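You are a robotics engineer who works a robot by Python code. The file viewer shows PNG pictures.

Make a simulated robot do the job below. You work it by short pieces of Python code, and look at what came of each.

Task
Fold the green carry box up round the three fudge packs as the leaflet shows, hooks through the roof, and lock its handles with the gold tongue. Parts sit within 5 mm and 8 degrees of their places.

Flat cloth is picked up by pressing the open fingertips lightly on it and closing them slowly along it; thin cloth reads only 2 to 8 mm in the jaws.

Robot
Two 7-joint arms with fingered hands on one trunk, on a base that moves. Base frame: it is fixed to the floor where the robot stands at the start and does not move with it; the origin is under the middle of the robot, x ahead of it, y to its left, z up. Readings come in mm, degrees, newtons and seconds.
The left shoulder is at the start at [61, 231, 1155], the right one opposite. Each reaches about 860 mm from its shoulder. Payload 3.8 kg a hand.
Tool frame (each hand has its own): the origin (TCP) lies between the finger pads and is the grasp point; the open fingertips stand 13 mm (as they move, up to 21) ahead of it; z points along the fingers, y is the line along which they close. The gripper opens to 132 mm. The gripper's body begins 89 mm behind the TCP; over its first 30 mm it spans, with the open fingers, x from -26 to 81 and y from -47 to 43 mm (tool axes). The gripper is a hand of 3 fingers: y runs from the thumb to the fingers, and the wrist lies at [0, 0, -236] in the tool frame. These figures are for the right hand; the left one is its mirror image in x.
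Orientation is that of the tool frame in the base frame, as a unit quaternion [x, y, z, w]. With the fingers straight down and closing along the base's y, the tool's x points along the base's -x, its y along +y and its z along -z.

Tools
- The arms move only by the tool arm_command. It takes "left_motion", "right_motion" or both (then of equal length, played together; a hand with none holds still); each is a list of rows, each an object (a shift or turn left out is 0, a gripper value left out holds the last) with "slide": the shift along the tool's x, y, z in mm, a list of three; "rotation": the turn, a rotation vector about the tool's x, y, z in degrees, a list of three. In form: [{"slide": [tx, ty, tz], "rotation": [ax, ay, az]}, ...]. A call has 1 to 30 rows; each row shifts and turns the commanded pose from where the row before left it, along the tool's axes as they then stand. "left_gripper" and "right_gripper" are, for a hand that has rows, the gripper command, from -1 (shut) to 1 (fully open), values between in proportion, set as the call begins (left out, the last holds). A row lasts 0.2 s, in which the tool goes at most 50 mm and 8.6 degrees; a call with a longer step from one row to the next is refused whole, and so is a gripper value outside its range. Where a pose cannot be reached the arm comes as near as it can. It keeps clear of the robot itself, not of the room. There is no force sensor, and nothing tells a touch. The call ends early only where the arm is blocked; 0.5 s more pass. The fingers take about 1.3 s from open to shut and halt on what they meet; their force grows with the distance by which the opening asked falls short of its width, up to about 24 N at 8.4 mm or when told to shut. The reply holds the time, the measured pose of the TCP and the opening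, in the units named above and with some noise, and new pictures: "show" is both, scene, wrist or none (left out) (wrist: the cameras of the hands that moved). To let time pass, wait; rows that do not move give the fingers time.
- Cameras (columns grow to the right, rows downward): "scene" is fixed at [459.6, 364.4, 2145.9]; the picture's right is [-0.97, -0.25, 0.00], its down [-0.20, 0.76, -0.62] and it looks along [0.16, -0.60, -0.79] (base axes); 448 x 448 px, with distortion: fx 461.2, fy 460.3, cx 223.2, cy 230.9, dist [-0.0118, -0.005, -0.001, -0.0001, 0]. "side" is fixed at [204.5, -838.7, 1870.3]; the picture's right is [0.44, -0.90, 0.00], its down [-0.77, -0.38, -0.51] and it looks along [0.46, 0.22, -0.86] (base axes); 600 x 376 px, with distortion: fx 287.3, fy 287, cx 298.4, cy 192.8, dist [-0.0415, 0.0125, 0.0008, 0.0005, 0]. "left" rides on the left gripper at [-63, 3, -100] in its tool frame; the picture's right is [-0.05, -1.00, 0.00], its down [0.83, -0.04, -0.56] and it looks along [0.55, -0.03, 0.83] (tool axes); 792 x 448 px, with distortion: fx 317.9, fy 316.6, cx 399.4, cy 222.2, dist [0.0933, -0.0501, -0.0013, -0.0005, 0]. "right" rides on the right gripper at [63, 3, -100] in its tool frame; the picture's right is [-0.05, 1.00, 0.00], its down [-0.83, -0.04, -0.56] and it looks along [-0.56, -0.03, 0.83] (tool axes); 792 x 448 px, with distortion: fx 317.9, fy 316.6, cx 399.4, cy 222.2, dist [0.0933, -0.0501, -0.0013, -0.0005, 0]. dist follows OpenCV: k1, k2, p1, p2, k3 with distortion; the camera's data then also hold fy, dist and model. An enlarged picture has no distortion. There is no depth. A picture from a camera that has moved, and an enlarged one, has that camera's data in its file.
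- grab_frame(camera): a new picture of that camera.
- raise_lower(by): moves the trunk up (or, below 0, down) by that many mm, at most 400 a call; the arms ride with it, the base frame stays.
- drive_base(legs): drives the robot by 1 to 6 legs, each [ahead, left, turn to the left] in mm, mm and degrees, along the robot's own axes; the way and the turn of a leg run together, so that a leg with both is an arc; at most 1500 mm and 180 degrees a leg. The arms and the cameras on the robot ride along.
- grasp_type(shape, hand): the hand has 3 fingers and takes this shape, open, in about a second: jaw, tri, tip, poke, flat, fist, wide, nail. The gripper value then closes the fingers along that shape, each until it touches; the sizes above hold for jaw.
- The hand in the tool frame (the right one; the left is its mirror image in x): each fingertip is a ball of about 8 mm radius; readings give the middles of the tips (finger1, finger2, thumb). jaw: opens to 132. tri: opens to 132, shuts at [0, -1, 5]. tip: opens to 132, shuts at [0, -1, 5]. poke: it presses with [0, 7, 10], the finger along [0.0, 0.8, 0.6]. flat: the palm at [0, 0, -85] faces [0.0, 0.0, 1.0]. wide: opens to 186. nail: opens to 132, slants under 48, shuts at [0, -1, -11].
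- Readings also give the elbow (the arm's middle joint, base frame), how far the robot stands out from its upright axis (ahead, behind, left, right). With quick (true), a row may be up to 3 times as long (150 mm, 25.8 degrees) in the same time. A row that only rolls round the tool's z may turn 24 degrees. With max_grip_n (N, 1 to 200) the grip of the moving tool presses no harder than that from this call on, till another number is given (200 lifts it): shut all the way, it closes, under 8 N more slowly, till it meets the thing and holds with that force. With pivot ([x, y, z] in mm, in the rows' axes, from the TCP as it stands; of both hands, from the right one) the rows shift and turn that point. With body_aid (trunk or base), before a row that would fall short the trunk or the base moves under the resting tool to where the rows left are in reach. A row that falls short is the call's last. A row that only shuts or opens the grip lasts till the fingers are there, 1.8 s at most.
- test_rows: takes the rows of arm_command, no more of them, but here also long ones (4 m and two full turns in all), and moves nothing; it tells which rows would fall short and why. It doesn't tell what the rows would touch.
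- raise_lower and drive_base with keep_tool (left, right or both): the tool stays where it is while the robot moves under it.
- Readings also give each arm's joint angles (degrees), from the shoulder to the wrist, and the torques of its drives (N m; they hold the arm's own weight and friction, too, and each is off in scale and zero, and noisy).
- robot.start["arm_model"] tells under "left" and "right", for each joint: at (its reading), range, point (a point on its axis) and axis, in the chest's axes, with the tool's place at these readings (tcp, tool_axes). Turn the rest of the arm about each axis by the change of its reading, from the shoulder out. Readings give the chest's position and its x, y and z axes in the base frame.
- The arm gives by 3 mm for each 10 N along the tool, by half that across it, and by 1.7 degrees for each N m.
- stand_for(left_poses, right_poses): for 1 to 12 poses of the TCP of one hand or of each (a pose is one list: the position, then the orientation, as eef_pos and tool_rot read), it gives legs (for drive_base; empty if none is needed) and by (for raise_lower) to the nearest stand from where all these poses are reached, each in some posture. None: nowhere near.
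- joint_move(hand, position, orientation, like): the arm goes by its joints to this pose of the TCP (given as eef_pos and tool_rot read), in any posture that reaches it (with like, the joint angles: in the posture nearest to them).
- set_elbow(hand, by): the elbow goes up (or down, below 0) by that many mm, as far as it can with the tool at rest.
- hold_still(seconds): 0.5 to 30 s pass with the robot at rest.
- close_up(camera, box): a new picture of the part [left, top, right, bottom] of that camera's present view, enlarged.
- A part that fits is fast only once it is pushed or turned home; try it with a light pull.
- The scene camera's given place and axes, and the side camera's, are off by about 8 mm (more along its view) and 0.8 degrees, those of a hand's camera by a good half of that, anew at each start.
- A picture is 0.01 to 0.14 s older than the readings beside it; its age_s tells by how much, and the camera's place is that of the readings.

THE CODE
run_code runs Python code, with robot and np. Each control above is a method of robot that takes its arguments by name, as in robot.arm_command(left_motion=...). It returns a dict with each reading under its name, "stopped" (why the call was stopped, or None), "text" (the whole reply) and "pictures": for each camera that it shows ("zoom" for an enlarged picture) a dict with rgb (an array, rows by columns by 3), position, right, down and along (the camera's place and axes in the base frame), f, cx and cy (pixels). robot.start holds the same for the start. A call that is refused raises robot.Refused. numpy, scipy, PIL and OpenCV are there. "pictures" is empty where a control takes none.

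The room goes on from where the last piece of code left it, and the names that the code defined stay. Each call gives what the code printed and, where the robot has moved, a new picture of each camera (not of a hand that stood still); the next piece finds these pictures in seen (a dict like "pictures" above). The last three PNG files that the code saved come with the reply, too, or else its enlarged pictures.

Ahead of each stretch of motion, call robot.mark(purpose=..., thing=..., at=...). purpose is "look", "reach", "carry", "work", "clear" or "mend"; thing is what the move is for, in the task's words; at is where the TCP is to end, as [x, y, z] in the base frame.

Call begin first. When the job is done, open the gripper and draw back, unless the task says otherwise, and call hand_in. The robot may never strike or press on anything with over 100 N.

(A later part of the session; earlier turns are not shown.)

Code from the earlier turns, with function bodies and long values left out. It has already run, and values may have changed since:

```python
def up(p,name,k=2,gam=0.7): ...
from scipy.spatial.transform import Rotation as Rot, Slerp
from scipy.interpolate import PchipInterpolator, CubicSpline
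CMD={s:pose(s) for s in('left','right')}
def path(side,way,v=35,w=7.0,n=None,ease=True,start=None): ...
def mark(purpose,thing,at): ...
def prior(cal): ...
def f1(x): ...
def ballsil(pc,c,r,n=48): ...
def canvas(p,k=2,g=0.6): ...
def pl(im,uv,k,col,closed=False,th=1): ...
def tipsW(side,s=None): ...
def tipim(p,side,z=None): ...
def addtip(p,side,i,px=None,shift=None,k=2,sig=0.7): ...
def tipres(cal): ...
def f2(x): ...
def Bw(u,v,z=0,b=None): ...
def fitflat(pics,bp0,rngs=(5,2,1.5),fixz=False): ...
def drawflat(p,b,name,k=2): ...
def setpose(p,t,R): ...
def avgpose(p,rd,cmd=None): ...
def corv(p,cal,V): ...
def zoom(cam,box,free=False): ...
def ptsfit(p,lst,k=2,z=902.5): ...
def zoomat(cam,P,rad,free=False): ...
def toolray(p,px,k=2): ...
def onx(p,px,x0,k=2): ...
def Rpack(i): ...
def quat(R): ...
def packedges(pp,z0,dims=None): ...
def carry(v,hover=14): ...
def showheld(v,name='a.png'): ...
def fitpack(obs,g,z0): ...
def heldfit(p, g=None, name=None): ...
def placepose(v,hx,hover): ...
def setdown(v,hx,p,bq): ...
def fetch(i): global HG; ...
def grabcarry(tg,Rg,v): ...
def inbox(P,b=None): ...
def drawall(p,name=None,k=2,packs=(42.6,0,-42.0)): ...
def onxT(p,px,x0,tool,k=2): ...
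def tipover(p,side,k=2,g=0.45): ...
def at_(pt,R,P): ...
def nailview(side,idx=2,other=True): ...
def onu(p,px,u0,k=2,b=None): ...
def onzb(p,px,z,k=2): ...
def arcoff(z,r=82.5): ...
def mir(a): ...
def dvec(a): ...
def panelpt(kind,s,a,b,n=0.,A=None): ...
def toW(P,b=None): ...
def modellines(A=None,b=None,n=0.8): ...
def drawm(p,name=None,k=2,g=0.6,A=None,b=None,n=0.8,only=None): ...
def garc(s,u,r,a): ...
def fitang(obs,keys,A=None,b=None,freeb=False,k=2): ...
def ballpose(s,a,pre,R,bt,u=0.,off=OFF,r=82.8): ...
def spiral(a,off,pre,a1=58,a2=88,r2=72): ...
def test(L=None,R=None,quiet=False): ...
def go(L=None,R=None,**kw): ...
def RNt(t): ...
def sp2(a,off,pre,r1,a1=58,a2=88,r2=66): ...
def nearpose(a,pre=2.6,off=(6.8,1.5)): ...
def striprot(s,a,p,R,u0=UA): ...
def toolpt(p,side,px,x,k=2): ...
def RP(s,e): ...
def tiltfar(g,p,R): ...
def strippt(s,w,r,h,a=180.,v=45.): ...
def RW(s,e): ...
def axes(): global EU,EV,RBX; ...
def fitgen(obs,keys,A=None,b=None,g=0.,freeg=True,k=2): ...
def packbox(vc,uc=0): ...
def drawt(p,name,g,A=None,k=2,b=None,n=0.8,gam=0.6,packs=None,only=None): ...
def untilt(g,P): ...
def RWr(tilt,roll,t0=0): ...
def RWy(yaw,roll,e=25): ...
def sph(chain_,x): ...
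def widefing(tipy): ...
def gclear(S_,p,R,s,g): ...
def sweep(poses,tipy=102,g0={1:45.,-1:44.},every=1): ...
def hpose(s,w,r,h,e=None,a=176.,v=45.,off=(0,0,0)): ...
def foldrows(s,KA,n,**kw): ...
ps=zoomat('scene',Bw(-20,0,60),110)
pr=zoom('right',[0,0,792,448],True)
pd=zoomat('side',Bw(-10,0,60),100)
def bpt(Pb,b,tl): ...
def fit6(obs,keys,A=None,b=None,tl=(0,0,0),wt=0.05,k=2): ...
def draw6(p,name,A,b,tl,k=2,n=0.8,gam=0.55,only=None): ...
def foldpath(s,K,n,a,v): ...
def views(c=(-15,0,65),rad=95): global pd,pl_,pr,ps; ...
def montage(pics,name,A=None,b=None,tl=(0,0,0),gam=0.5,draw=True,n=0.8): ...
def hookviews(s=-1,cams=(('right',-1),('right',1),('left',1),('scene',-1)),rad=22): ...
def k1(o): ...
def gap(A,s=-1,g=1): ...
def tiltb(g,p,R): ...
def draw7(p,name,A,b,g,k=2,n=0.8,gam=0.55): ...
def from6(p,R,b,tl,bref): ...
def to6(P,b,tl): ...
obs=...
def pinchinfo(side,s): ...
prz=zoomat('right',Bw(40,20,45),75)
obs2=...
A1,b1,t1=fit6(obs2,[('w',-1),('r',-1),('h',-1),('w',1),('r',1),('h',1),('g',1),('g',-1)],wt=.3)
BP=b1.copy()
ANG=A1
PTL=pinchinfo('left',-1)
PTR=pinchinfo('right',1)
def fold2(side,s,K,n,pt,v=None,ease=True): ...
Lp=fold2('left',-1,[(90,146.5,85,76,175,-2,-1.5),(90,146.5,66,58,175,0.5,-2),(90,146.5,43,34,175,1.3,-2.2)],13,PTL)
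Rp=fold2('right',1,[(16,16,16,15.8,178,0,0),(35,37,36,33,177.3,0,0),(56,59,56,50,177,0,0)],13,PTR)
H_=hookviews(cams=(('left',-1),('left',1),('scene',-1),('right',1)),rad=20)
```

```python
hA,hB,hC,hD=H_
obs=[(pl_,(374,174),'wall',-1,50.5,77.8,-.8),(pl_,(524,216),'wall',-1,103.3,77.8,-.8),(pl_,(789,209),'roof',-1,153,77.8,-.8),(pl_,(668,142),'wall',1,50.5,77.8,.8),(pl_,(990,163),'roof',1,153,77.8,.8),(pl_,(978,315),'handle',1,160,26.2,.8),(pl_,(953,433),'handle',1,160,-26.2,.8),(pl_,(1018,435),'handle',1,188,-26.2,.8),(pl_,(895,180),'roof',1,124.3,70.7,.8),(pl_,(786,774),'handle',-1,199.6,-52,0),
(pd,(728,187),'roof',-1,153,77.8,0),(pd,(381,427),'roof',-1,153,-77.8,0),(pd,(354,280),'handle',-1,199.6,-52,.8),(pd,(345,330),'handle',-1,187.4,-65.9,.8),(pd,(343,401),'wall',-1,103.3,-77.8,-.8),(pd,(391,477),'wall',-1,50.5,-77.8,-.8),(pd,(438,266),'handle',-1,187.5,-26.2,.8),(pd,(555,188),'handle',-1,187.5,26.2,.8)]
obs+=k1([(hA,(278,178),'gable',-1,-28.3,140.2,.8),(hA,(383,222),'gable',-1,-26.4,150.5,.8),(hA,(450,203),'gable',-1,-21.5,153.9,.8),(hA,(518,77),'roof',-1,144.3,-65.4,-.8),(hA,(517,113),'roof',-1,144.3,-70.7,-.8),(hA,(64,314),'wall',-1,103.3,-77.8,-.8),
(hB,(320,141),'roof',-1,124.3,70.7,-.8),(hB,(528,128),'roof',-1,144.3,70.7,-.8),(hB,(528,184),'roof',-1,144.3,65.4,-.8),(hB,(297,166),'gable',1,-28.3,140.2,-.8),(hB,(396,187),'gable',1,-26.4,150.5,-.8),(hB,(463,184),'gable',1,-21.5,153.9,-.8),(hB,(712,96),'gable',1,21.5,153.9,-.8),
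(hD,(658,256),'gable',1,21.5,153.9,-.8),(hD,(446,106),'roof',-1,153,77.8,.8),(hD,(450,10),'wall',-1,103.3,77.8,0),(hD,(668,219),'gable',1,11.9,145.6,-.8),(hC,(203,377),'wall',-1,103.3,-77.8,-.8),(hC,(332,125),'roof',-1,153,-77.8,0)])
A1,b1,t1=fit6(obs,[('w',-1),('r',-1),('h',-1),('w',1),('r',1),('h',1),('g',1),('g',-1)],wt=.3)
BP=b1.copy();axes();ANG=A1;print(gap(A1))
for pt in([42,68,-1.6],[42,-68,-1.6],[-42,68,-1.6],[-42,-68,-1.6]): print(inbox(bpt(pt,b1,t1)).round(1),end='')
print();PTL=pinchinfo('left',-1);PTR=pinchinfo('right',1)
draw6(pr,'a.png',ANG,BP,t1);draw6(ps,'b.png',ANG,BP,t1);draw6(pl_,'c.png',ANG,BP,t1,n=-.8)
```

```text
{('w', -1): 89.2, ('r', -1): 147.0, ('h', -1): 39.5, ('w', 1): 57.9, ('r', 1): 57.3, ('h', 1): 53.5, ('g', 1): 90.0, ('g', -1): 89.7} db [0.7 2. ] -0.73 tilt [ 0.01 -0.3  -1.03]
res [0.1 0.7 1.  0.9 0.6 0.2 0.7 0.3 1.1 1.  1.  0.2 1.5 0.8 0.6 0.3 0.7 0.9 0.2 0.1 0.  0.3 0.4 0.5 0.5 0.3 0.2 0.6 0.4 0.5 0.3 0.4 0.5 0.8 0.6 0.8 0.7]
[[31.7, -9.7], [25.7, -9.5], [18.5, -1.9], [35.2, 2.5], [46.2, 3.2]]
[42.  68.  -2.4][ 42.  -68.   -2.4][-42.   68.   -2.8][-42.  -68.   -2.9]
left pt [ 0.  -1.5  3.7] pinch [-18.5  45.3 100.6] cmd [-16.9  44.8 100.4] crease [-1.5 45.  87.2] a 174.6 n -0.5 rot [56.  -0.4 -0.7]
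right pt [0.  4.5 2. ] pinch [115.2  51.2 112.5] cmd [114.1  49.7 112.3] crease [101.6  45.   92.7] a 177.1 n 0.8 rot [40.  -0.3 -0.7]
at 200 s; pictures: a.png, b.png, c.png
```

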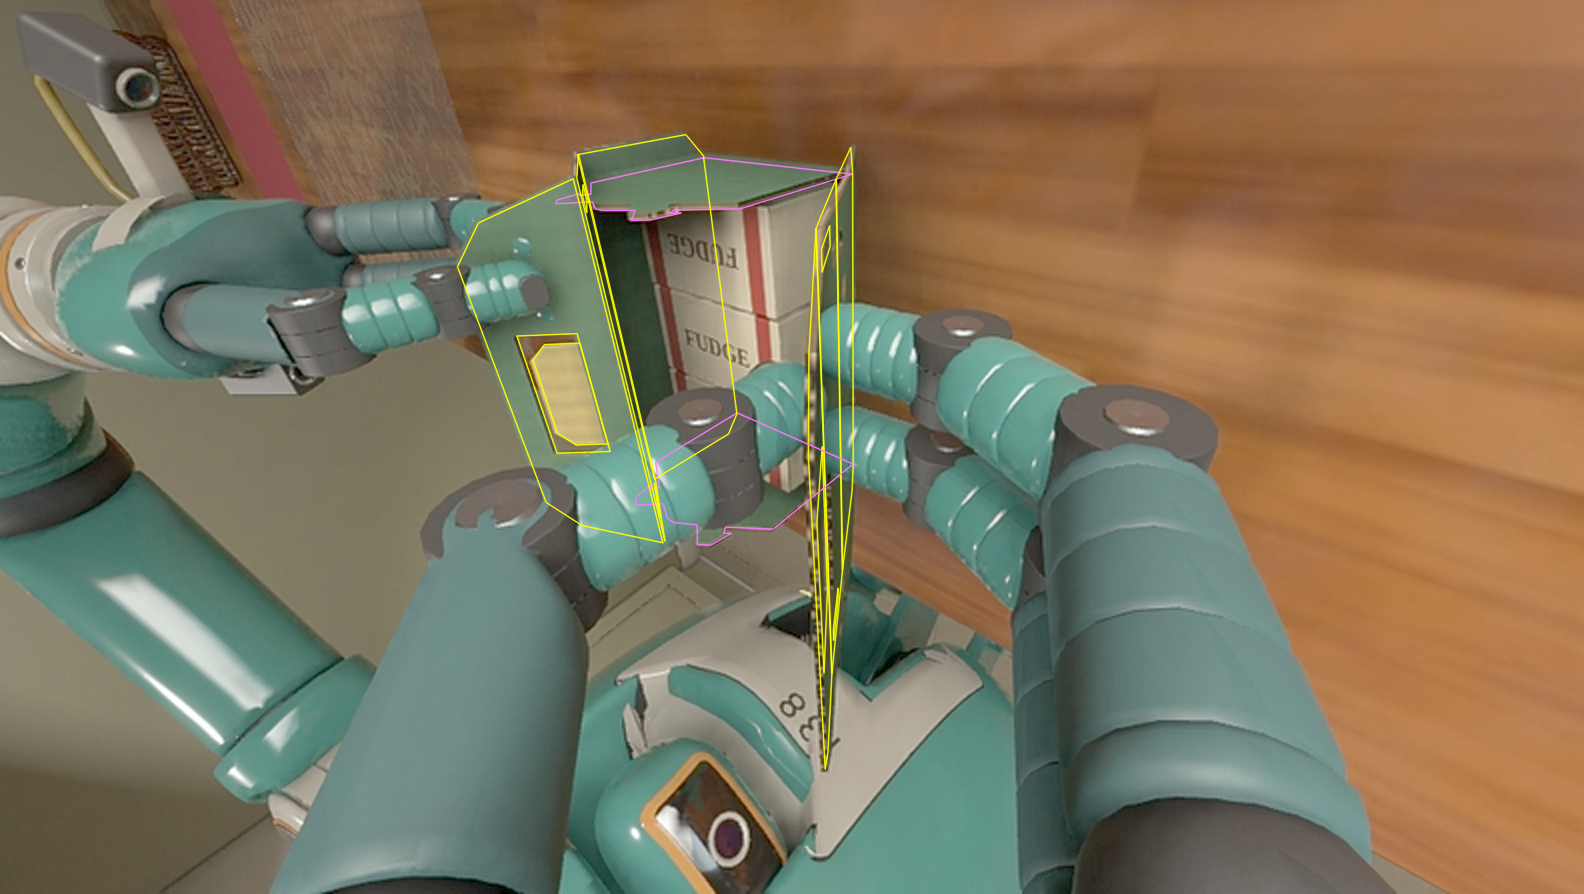

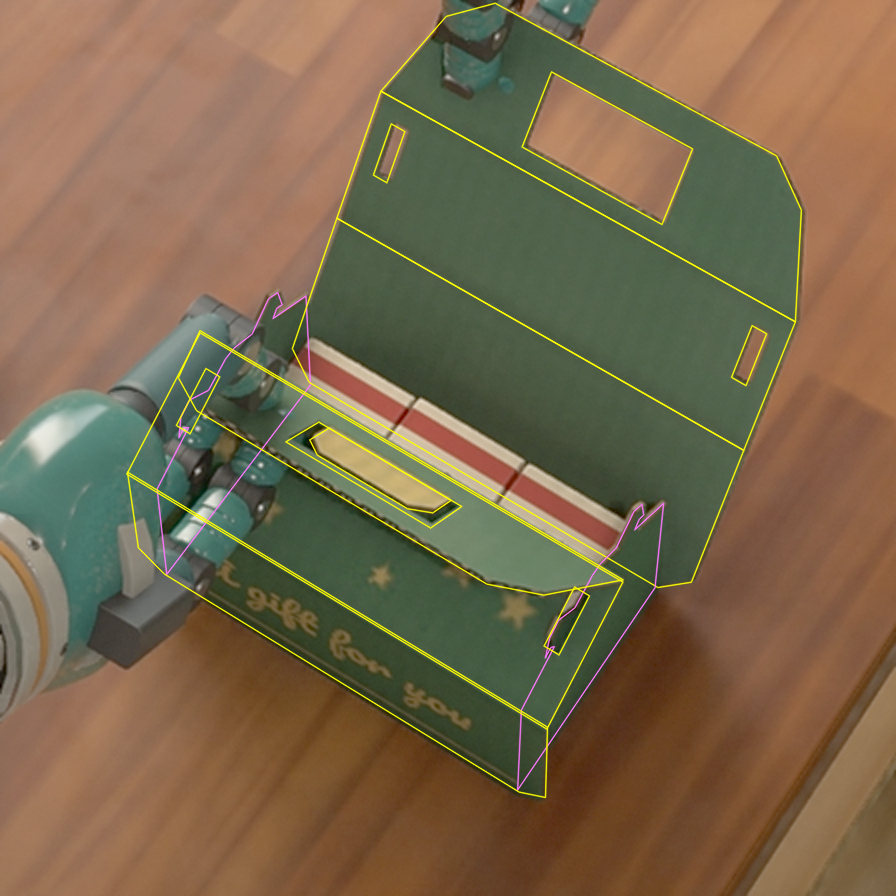

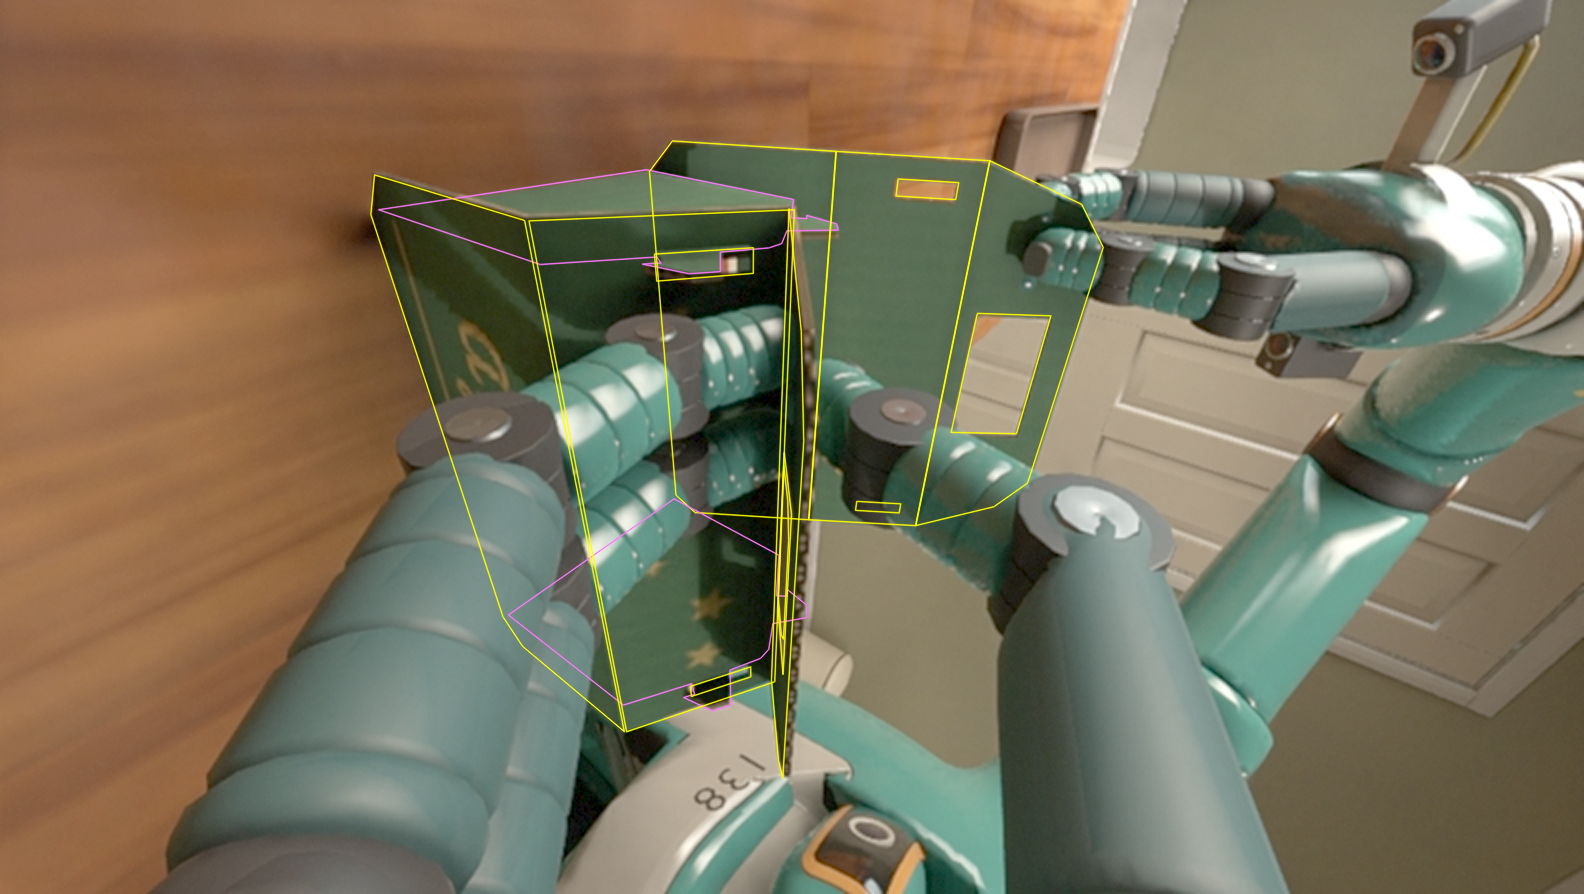

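```python
K=[(57.9,57.3,53.5,50,177,-1,0),(77,79,74,67,177,-.7,-.3),(89.5,93,85,75,177,-.7,-.6),(90,106,80,72,176.7,-.5,-2),(88.5,117,69,64,176.5,0,-3),(86.8,125,59,54,176.5,0,-3)]
Rp=fold2('right',1,K,17,PTR);print([inbox(p+R@PTR).round(1) for p,R in Rp[::2]])
mark('work','right wall and roof of the green carry box',Rp[-1][0])
go(R=Rp)
ANG['w'][1],ANG['r'][1],ANG['h'][1]=K[-1][:3]
views((5,0,65),110);draw6(pd,'a.png',ANG,BP,(0,0,0),n=-.8);draw6(pr,'b.png',ANG,BP,(0,0,0),n=-.8)
H_=hookviews(1,cams=(('right',-1),('right',1),('side',-1),('scene',-1)),rad=20);montage(H_,'c.png',draw=False)
```

```text
right start offset [-0.7  0.   0.3] [-0.  -0.5 -0.6]
[array([110.8,  49.7, 114.4]), array([ 95.3,  49.7, 122.5]), array([ 77. ,  49.7, 128.9]), array([ 56.1,  49.7, 132.7]), array([ 40.3,  49.7, 133. ]), array([ 33.7,  49.7, 130.3]), array([ 30.2,  49.7, 125.9]), array([ 29.3,  49.7, 121. ]), array([ 29.3,  49.7, 118. ])]
right t 204.0 T [ 177.9   26.3 1029. ] err [ 0.4 -1.2  4. ] roterr [ 0.3 -0.   0.1] w 7.8 tips [[11.6, 10.7, 3.3], [-12.6, 9.6, 3.4], [-0.2, -2.8, 0.5]]
   q [122.7, 75.0, -92.1, 113.7, -53.1, 49.1, -32.5] tau [10.31, 1.55, 4.13, -2.0, -0.39, -0.38, -0.04] chest [253.1, -106.2, 1129.5]
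at 204 s; pictures: scene, right, side, a.png, b.png, c.png
```

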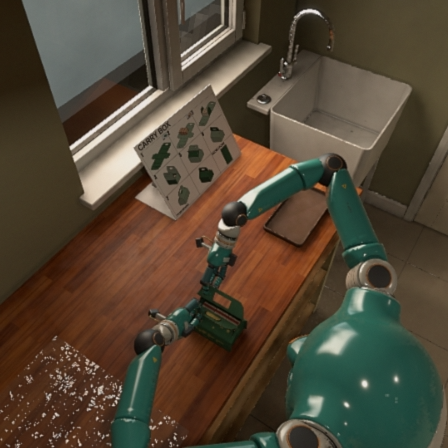

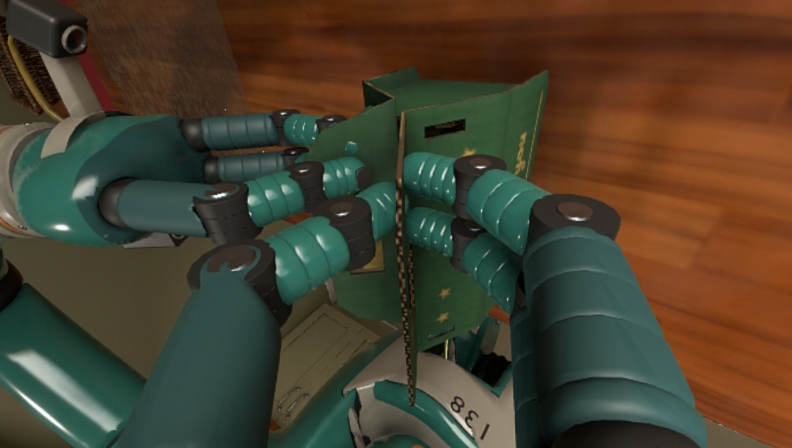

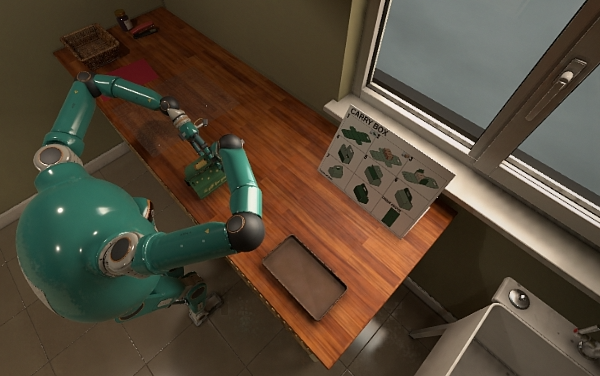

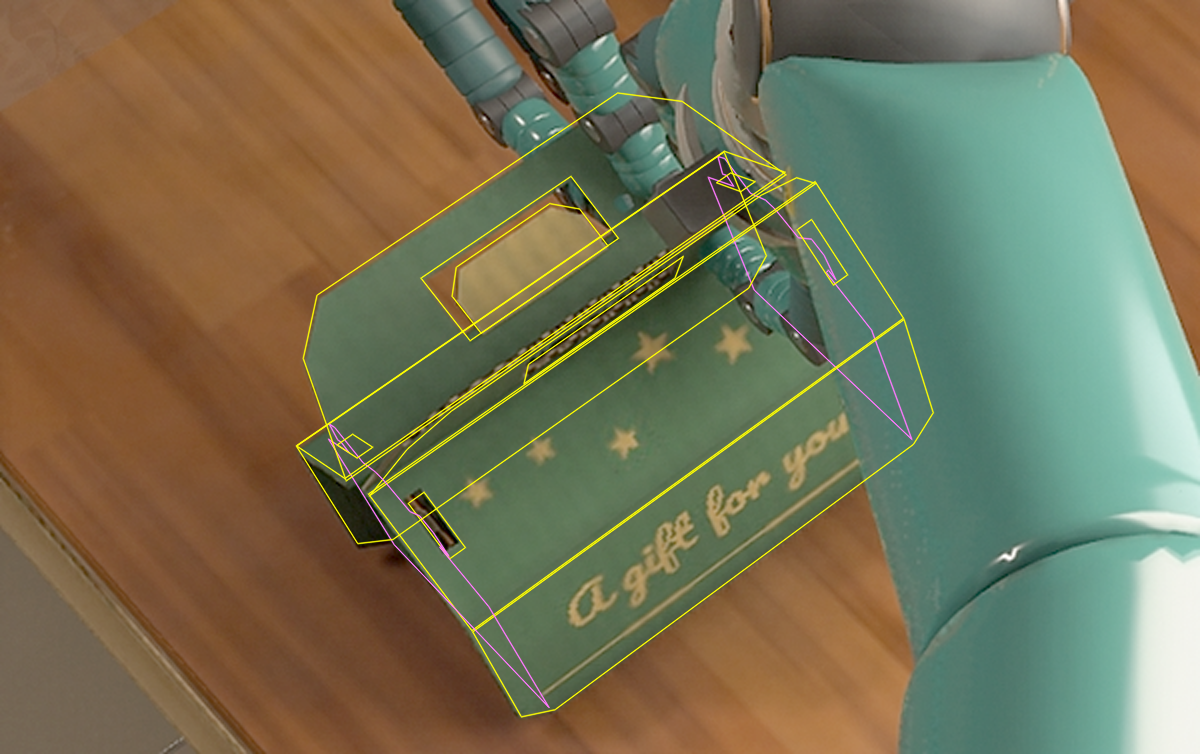

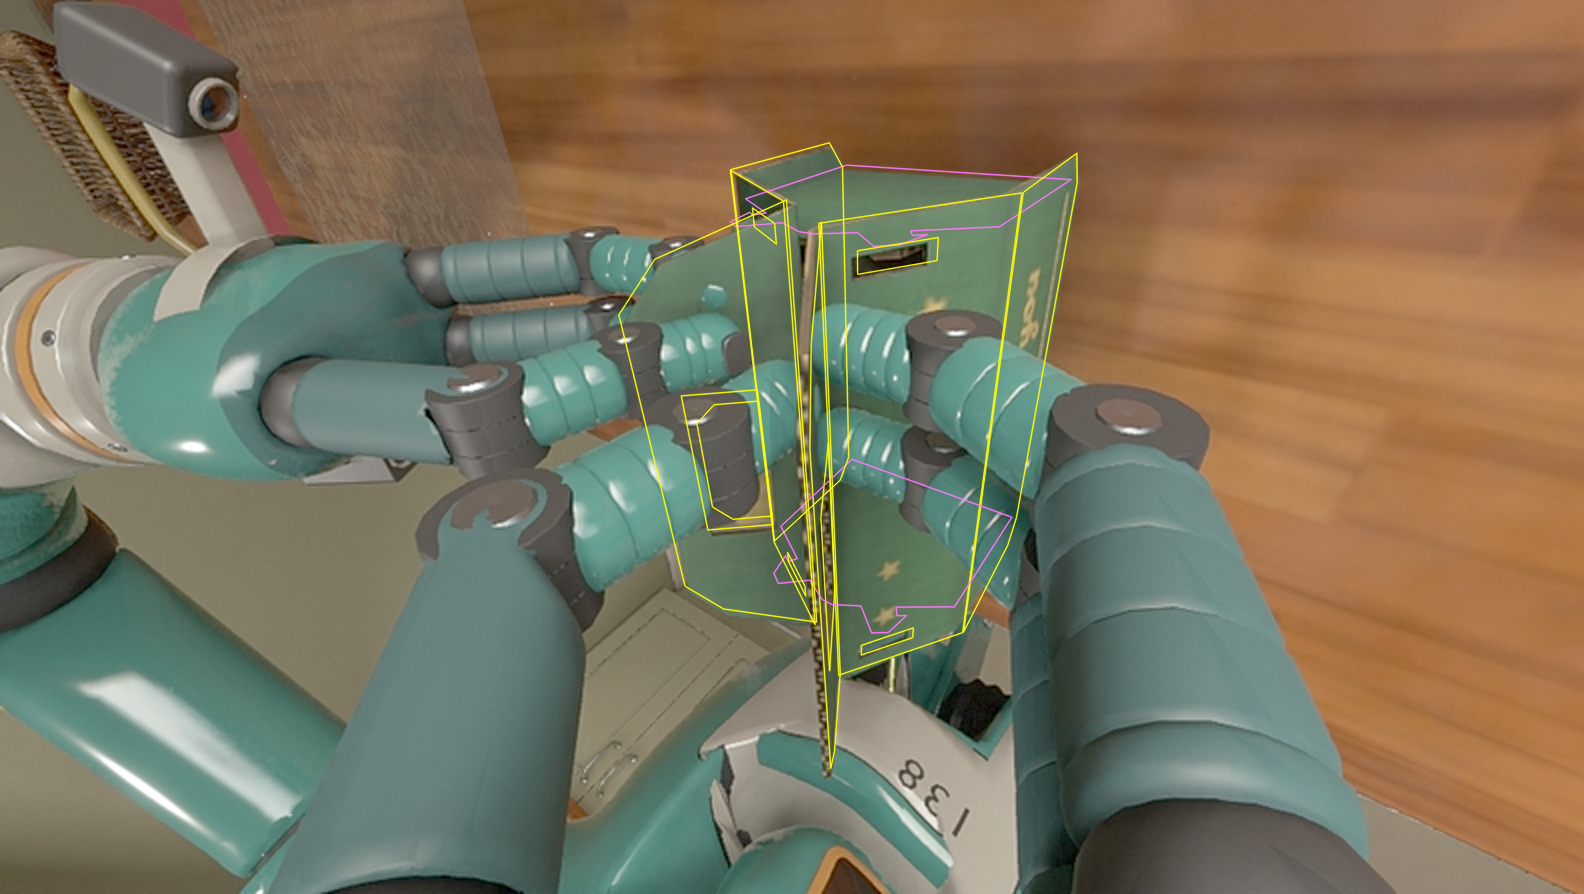

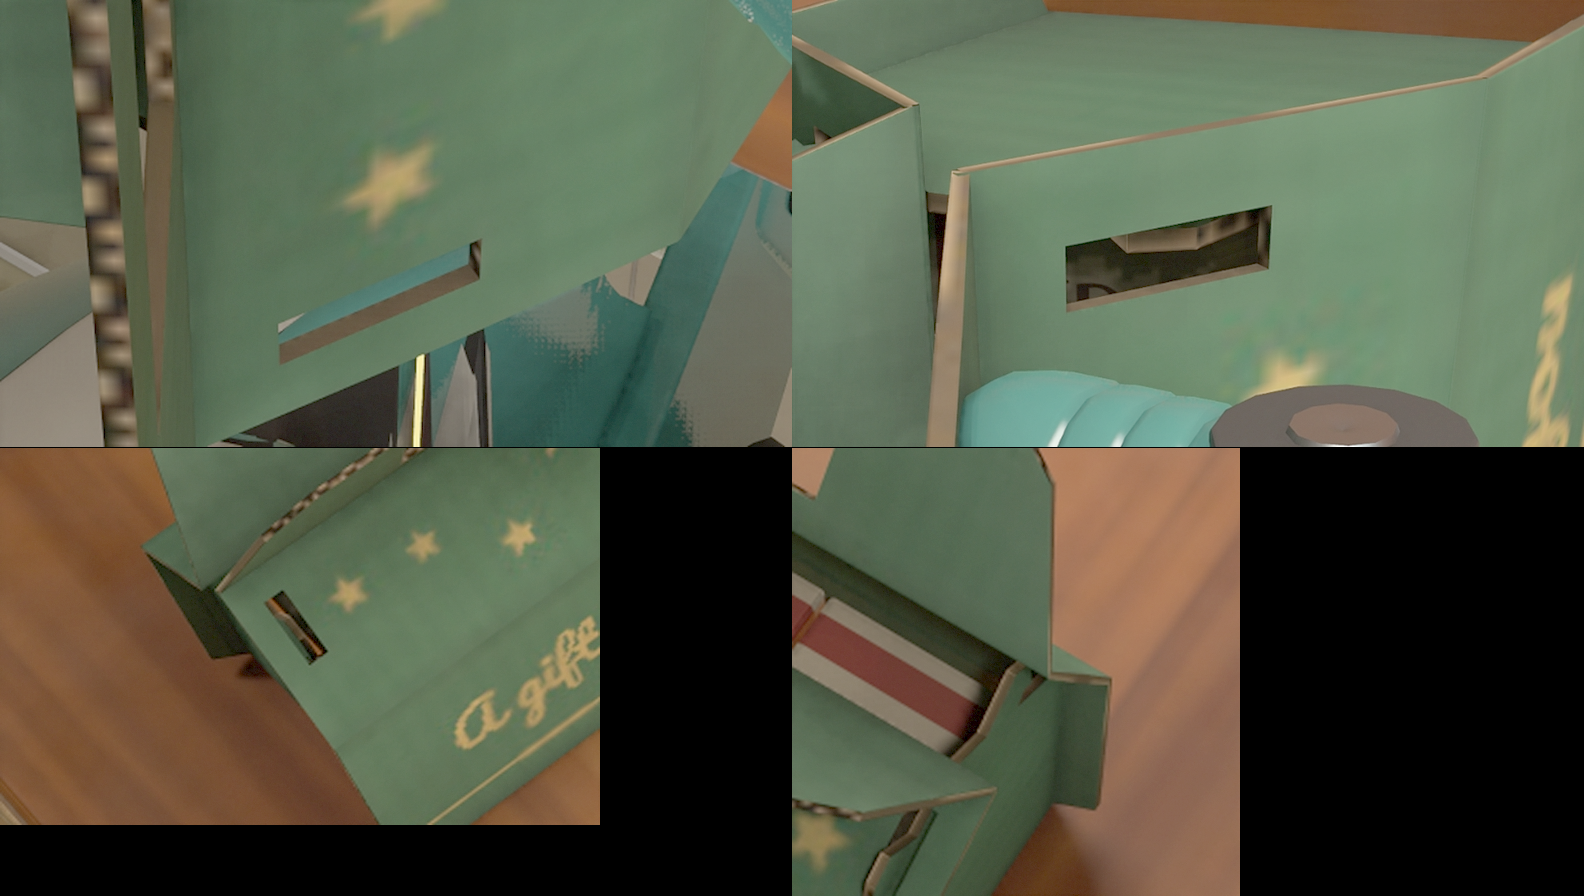

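```python
hA,hB,hC,hD=H_
obs=k1([(hA,(278,323),'roof',1,144.3,-65.4,-.8),(hA,(482,238),'roof',1,124.3,-65.4,-.8),(hA,(480,279),'roof',1,124.3,-70.7,-.8),(hA,(280,365),'roof',1,144.3,-70.7,-.8),(hA,(678,244),'wall',1,103.3,-77.8,-.8),
(hB,(274,247),'roof',1,144.3,70.7,-.8),(hB,(480,205),'roof',1,124.3,70.7,-.8),(hB,(478,268),'roof',1,124.3,65.4,-.8),(hB,(275,312),'roof',1,144.3,65.4,-.8),(hB,(692,78),'wall',1,103.3,77.8,-.8),(hB,(176,175),'roof',1,153,77.8,-.8),(hB,(122,106),'roof',-1,153,77.8,.8),(hB,(336,235),'gable',1,21.5,153.9,-.8),(hB,(403,231),'gable',1,26.4,150.5,-.8),(hB,(254,11),'gable',1,-41.2,68.2,-.8),
(hC,(219,142),'roof',1,153,-77.8,0),(hC,(337,302),'wall',1,103.3,-77.8,-.8),(hC,(146,102),'wall',-1,103.3,-77.8,-.8),(hC,(282,142),'roof',1,144.3,-65.4,-.8),(hC,(311,217),'roof',1,124.3,-70.7,-.8),(hC,(215,210),'wall',-1,50.5,-77.8,0),
(hD,(259,227),'roof',1,153,-77.8,0),(hD,(317,232),'wall',1,103.3,-77.8,0),(hD,(305,360),'wall',1,50.5,-77.8,0),(hD,(202,342),'roof',-1,153,-77.8,0),(hD,(224,215),'gable',-1,21.5,153.9,0)])
obs+=[(pr,(1076,155),'wall',1,50.5,77.8,-.8),(pr,(732,172),'wall',-1,103.3,77.8,0),(pr,(829,145),'wall',-1,50.5,77.8,0),(pr,(826,776),'handle',1,199.6,-52,0),(pd,(521,717),'wall',1,50.5,-77.8,-.8),(pd,(317,297),'handle',-1,199.6,-52,.8)]
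A1,b1,t1=fit6(obs,[('w',-1),('r',-1),('h',-1),('w',1),('r',1),('h',1),('g',1),('g',-1)],wt=.3)
BP=b1.copy();axes();ANG=A1;print(gap(A1,1),[panelpt('gable',g,26.4,150.5,0,A1)[0][1].round(1) for g in(1,-1)])
PTL=pinchinfo('left',-1);PTR=pinchinfo('right',1)
```

```text
{('w', -1): 89.7, ('r', -1): 146.9, ('h', -1): 41.8, ('w', 1): 90.4, ('r', 1): 120.8, ('h', 1): 58.8, ('g', 1): 90.4, ('g', -1): 90.2} db [ 0.6 -0.4] 0.04 tilt [0.31 0.35 0.54]
res [0.2 0.3 0.4 0.4 0.7 0.3 0.1 0.3 0.4 0.3 0.6 0.7 0.1 0.3 1.5 1.2 0.6 1.9 0.6 0.8 0.9 1.  1.  0.9 1.1 1.1 0.1 0.6 0.5 0.6 0.4 0.5]
[[31.7, 4.1], [26.2, 1.6], [16.4, 5.3], [29.5, 16.6], [39.0, 22.0]] [np.float64(67.7), np.float64(-67.9)]
left pt [ 0.  -1.5  3.7] pinch [-19.2  45.8 100.3] cmd [-17.5  45.3 100.4] crease [-1.  45.  87.3] a 175.3 n -2.4 rot [56.  -0.3 -0.6]
right pt [0.  3.7 1.9] pinch [ 29.3  50.5 122.6] cmd [ 28.1  50.1 118.5] crease [ 16.4  45.  102.9] a 176.5 n -0.8 rot [36.  0.  0.]
at 204 s; pictures: none, as the robot has not moved
```

```python
K=[(90.4,120.8,58.8,54,176.5,-.7,-4.4),(87.5,128,55,50,176.5,-.3,-3.8),(86.3,136,50,45,176.5,-.3,-3.4),(86,145,45,39,176.5,-.3,-3.2),(86,151.5,42,35,176.5,-.5,-3.2)]
Rp=fold2('right',1,K,12,PTR);print([inbox(p+R@PTR).round(1) for p,R in Rp[::2]])
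mark('work','right roof down over the hooks',Rp[-1][0])
go(R=Rp)
ANG['w'][1],ANG['r'][1],ANG['h'][1]=88.5,149,42
views((5,0,65),110);draw6(pd,'a.png',ANG,BP,(0,0,0),n=-.8);draw6(pr,'b.png',ANG,BP,(0,0,0),n=-.8)
H_=hookviews(1,cams=(('right',-1),('right',1)),rad=20)+hookviews(-1,cams=(('left',-1),('left',1)),rad=20);montage(H_,'c.png',draw=False)
```

```text
right start offset [ 0.2 -0.  -0. ] [0. 0. 0.]
[array([ 28.2,  50.1, 118. ]), array([ 27.7,  50.1, 115.2]), array([ 26.2,  50.1, 111.3]), array([ 24.2,  50.1, 106.8]), array([ 22.2,  50.1, 102. ]), array([20.3, 50.1, 97.3])]
right t 206.7 T [ 178.4   30.8 1006.9] err [ 0.9 -3.7  3.8] roterr [ 0.2  0.  -0.1] w 7.8 tips [[11.6, 10.7, 3.3], [-12.7, 10.7, 2.6], [-0.2, -2.8, 0.5]]
   q [103.4, 80.1, -83.4, 116.6, -41.1, 34.3, -53.3] tau [10.36, 1.11, 5.05, 0.07, 0.11, -0.6, -0.04] chest [252.8, -106.6, 1129.6]
at 207 s; pictures: scene, right, side, a.png, b.png, c.png
```

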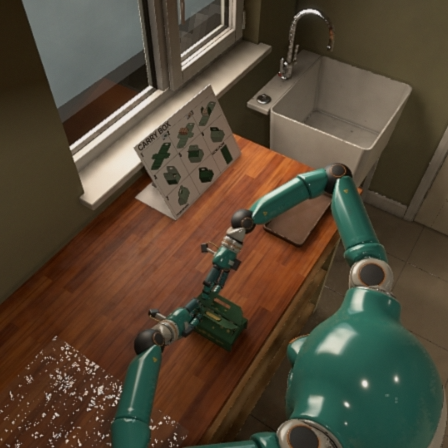

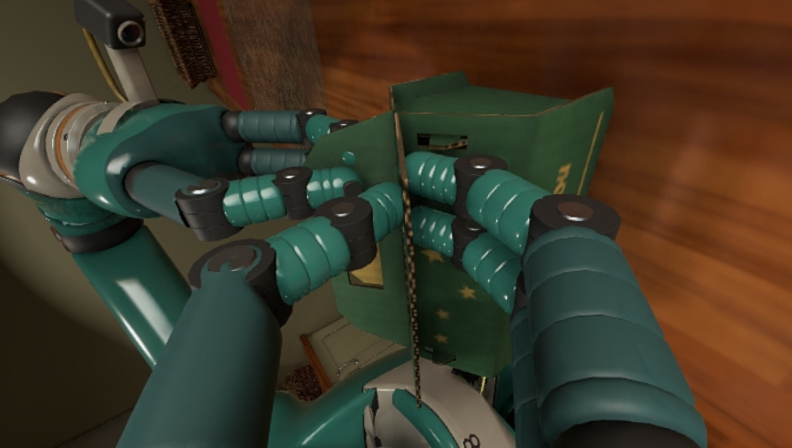

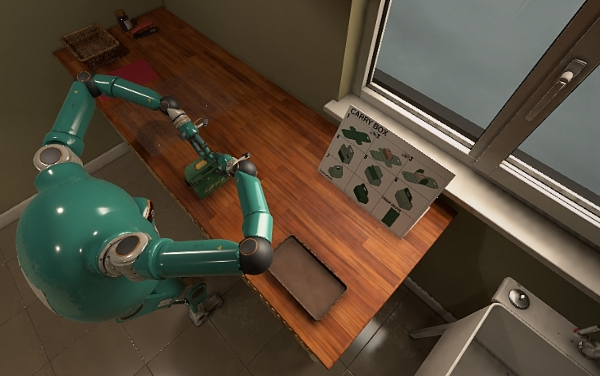

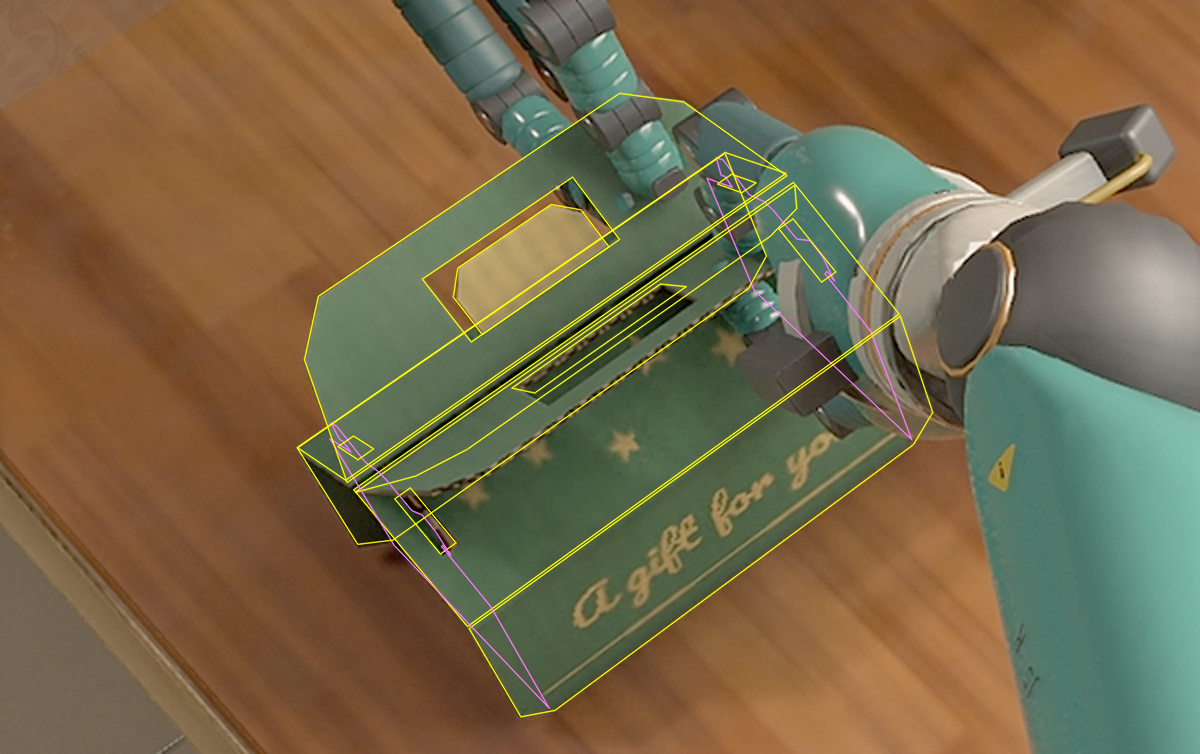

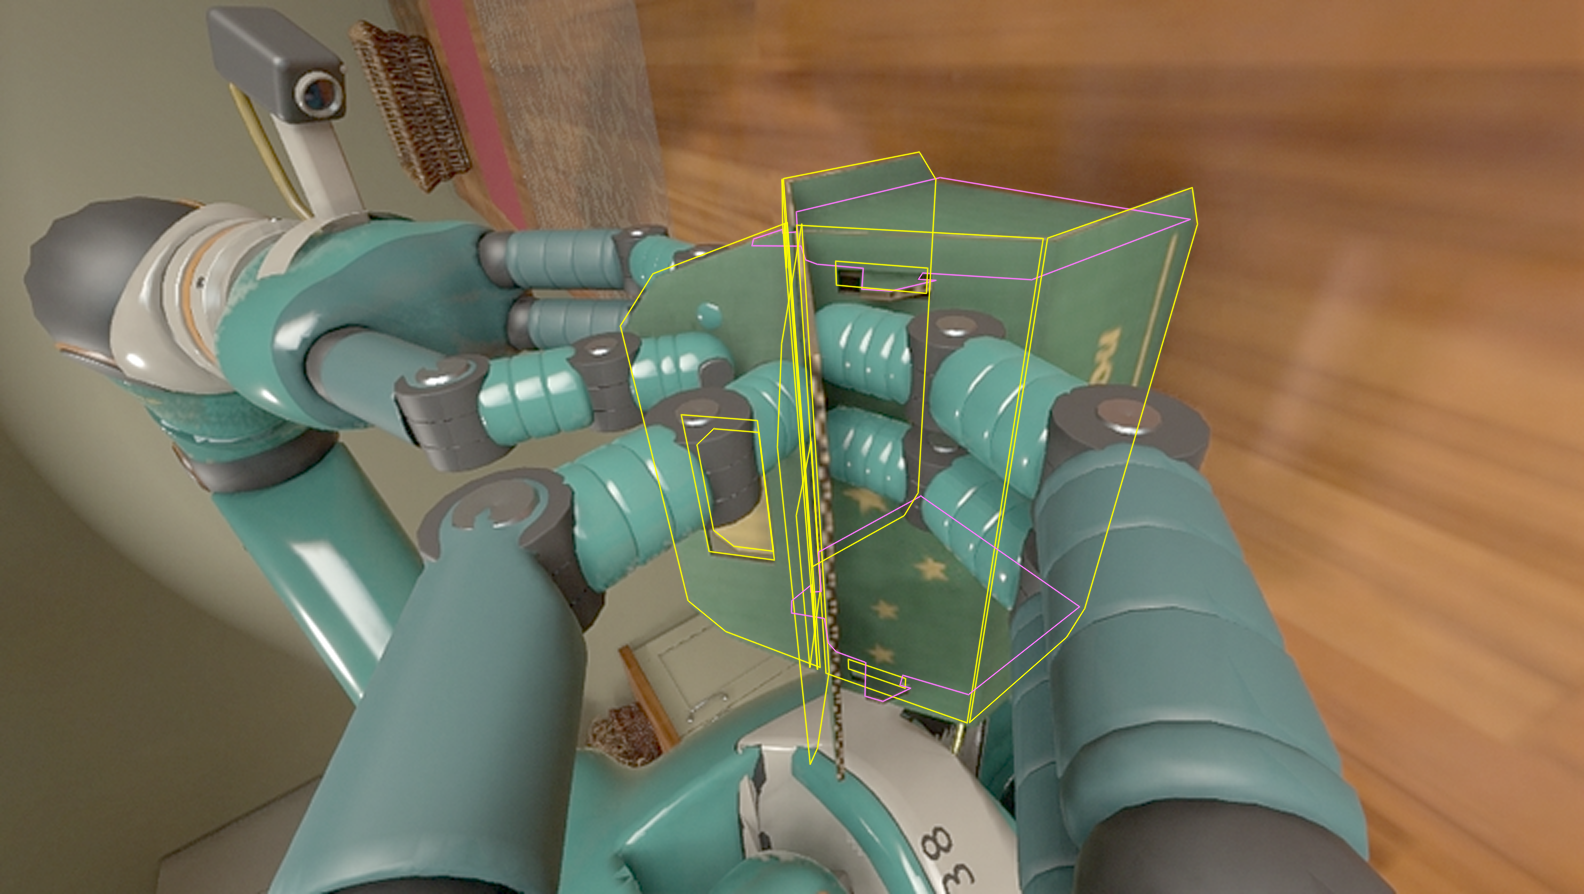

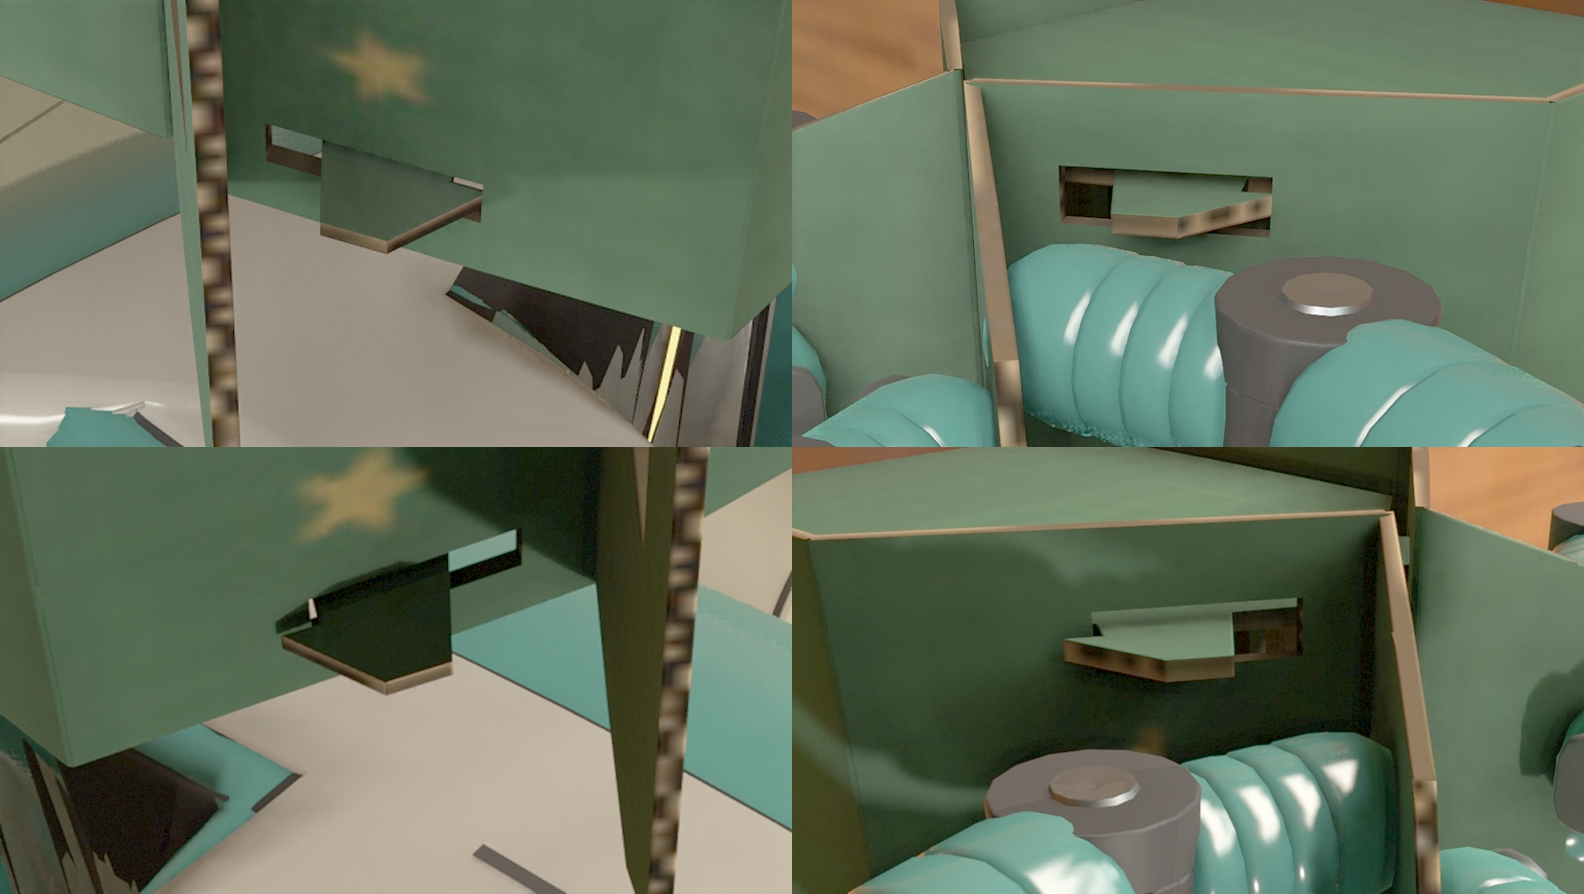

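```python
pin=inbox(CMD['right'][0]+CMD['right'][1]@PTR);print(pin)
Rn=at_(PTR,RP(1,40),toW(pin+[0.3,0,-3.4]))
go(R=path('right',[Rn],n=4))
views((5,0,65),110)
H_=hookviews(1,cams=(('right',-1),('right',1),('side',-1),('left',1)),rad=20);montage(H_,'c.png',draw=False)
```

```text
[19.84 50.1  96.29]
right t 207.7 T [ 178.2   31.7 1005.1] err [ 0.7 -2.7  5.5] roterr [ 0.5 -0.1 -0.4] w 7.6 tips [[11.6, 10.7, 3.3], [-12.7, 10.7, 2.6], [-0.1, -2.2, -0.2]]
   q [108.3, 79.0, -86.8, 116.6, -46.3, 36.1, -46.5] tau [10.83, 0.34, 4.11, -0.63, -0.11, -0.36, 0.04] chest [252.7, -106.3, 1129.6]
at 208 s; pictures: scene, right, side, c.png
```

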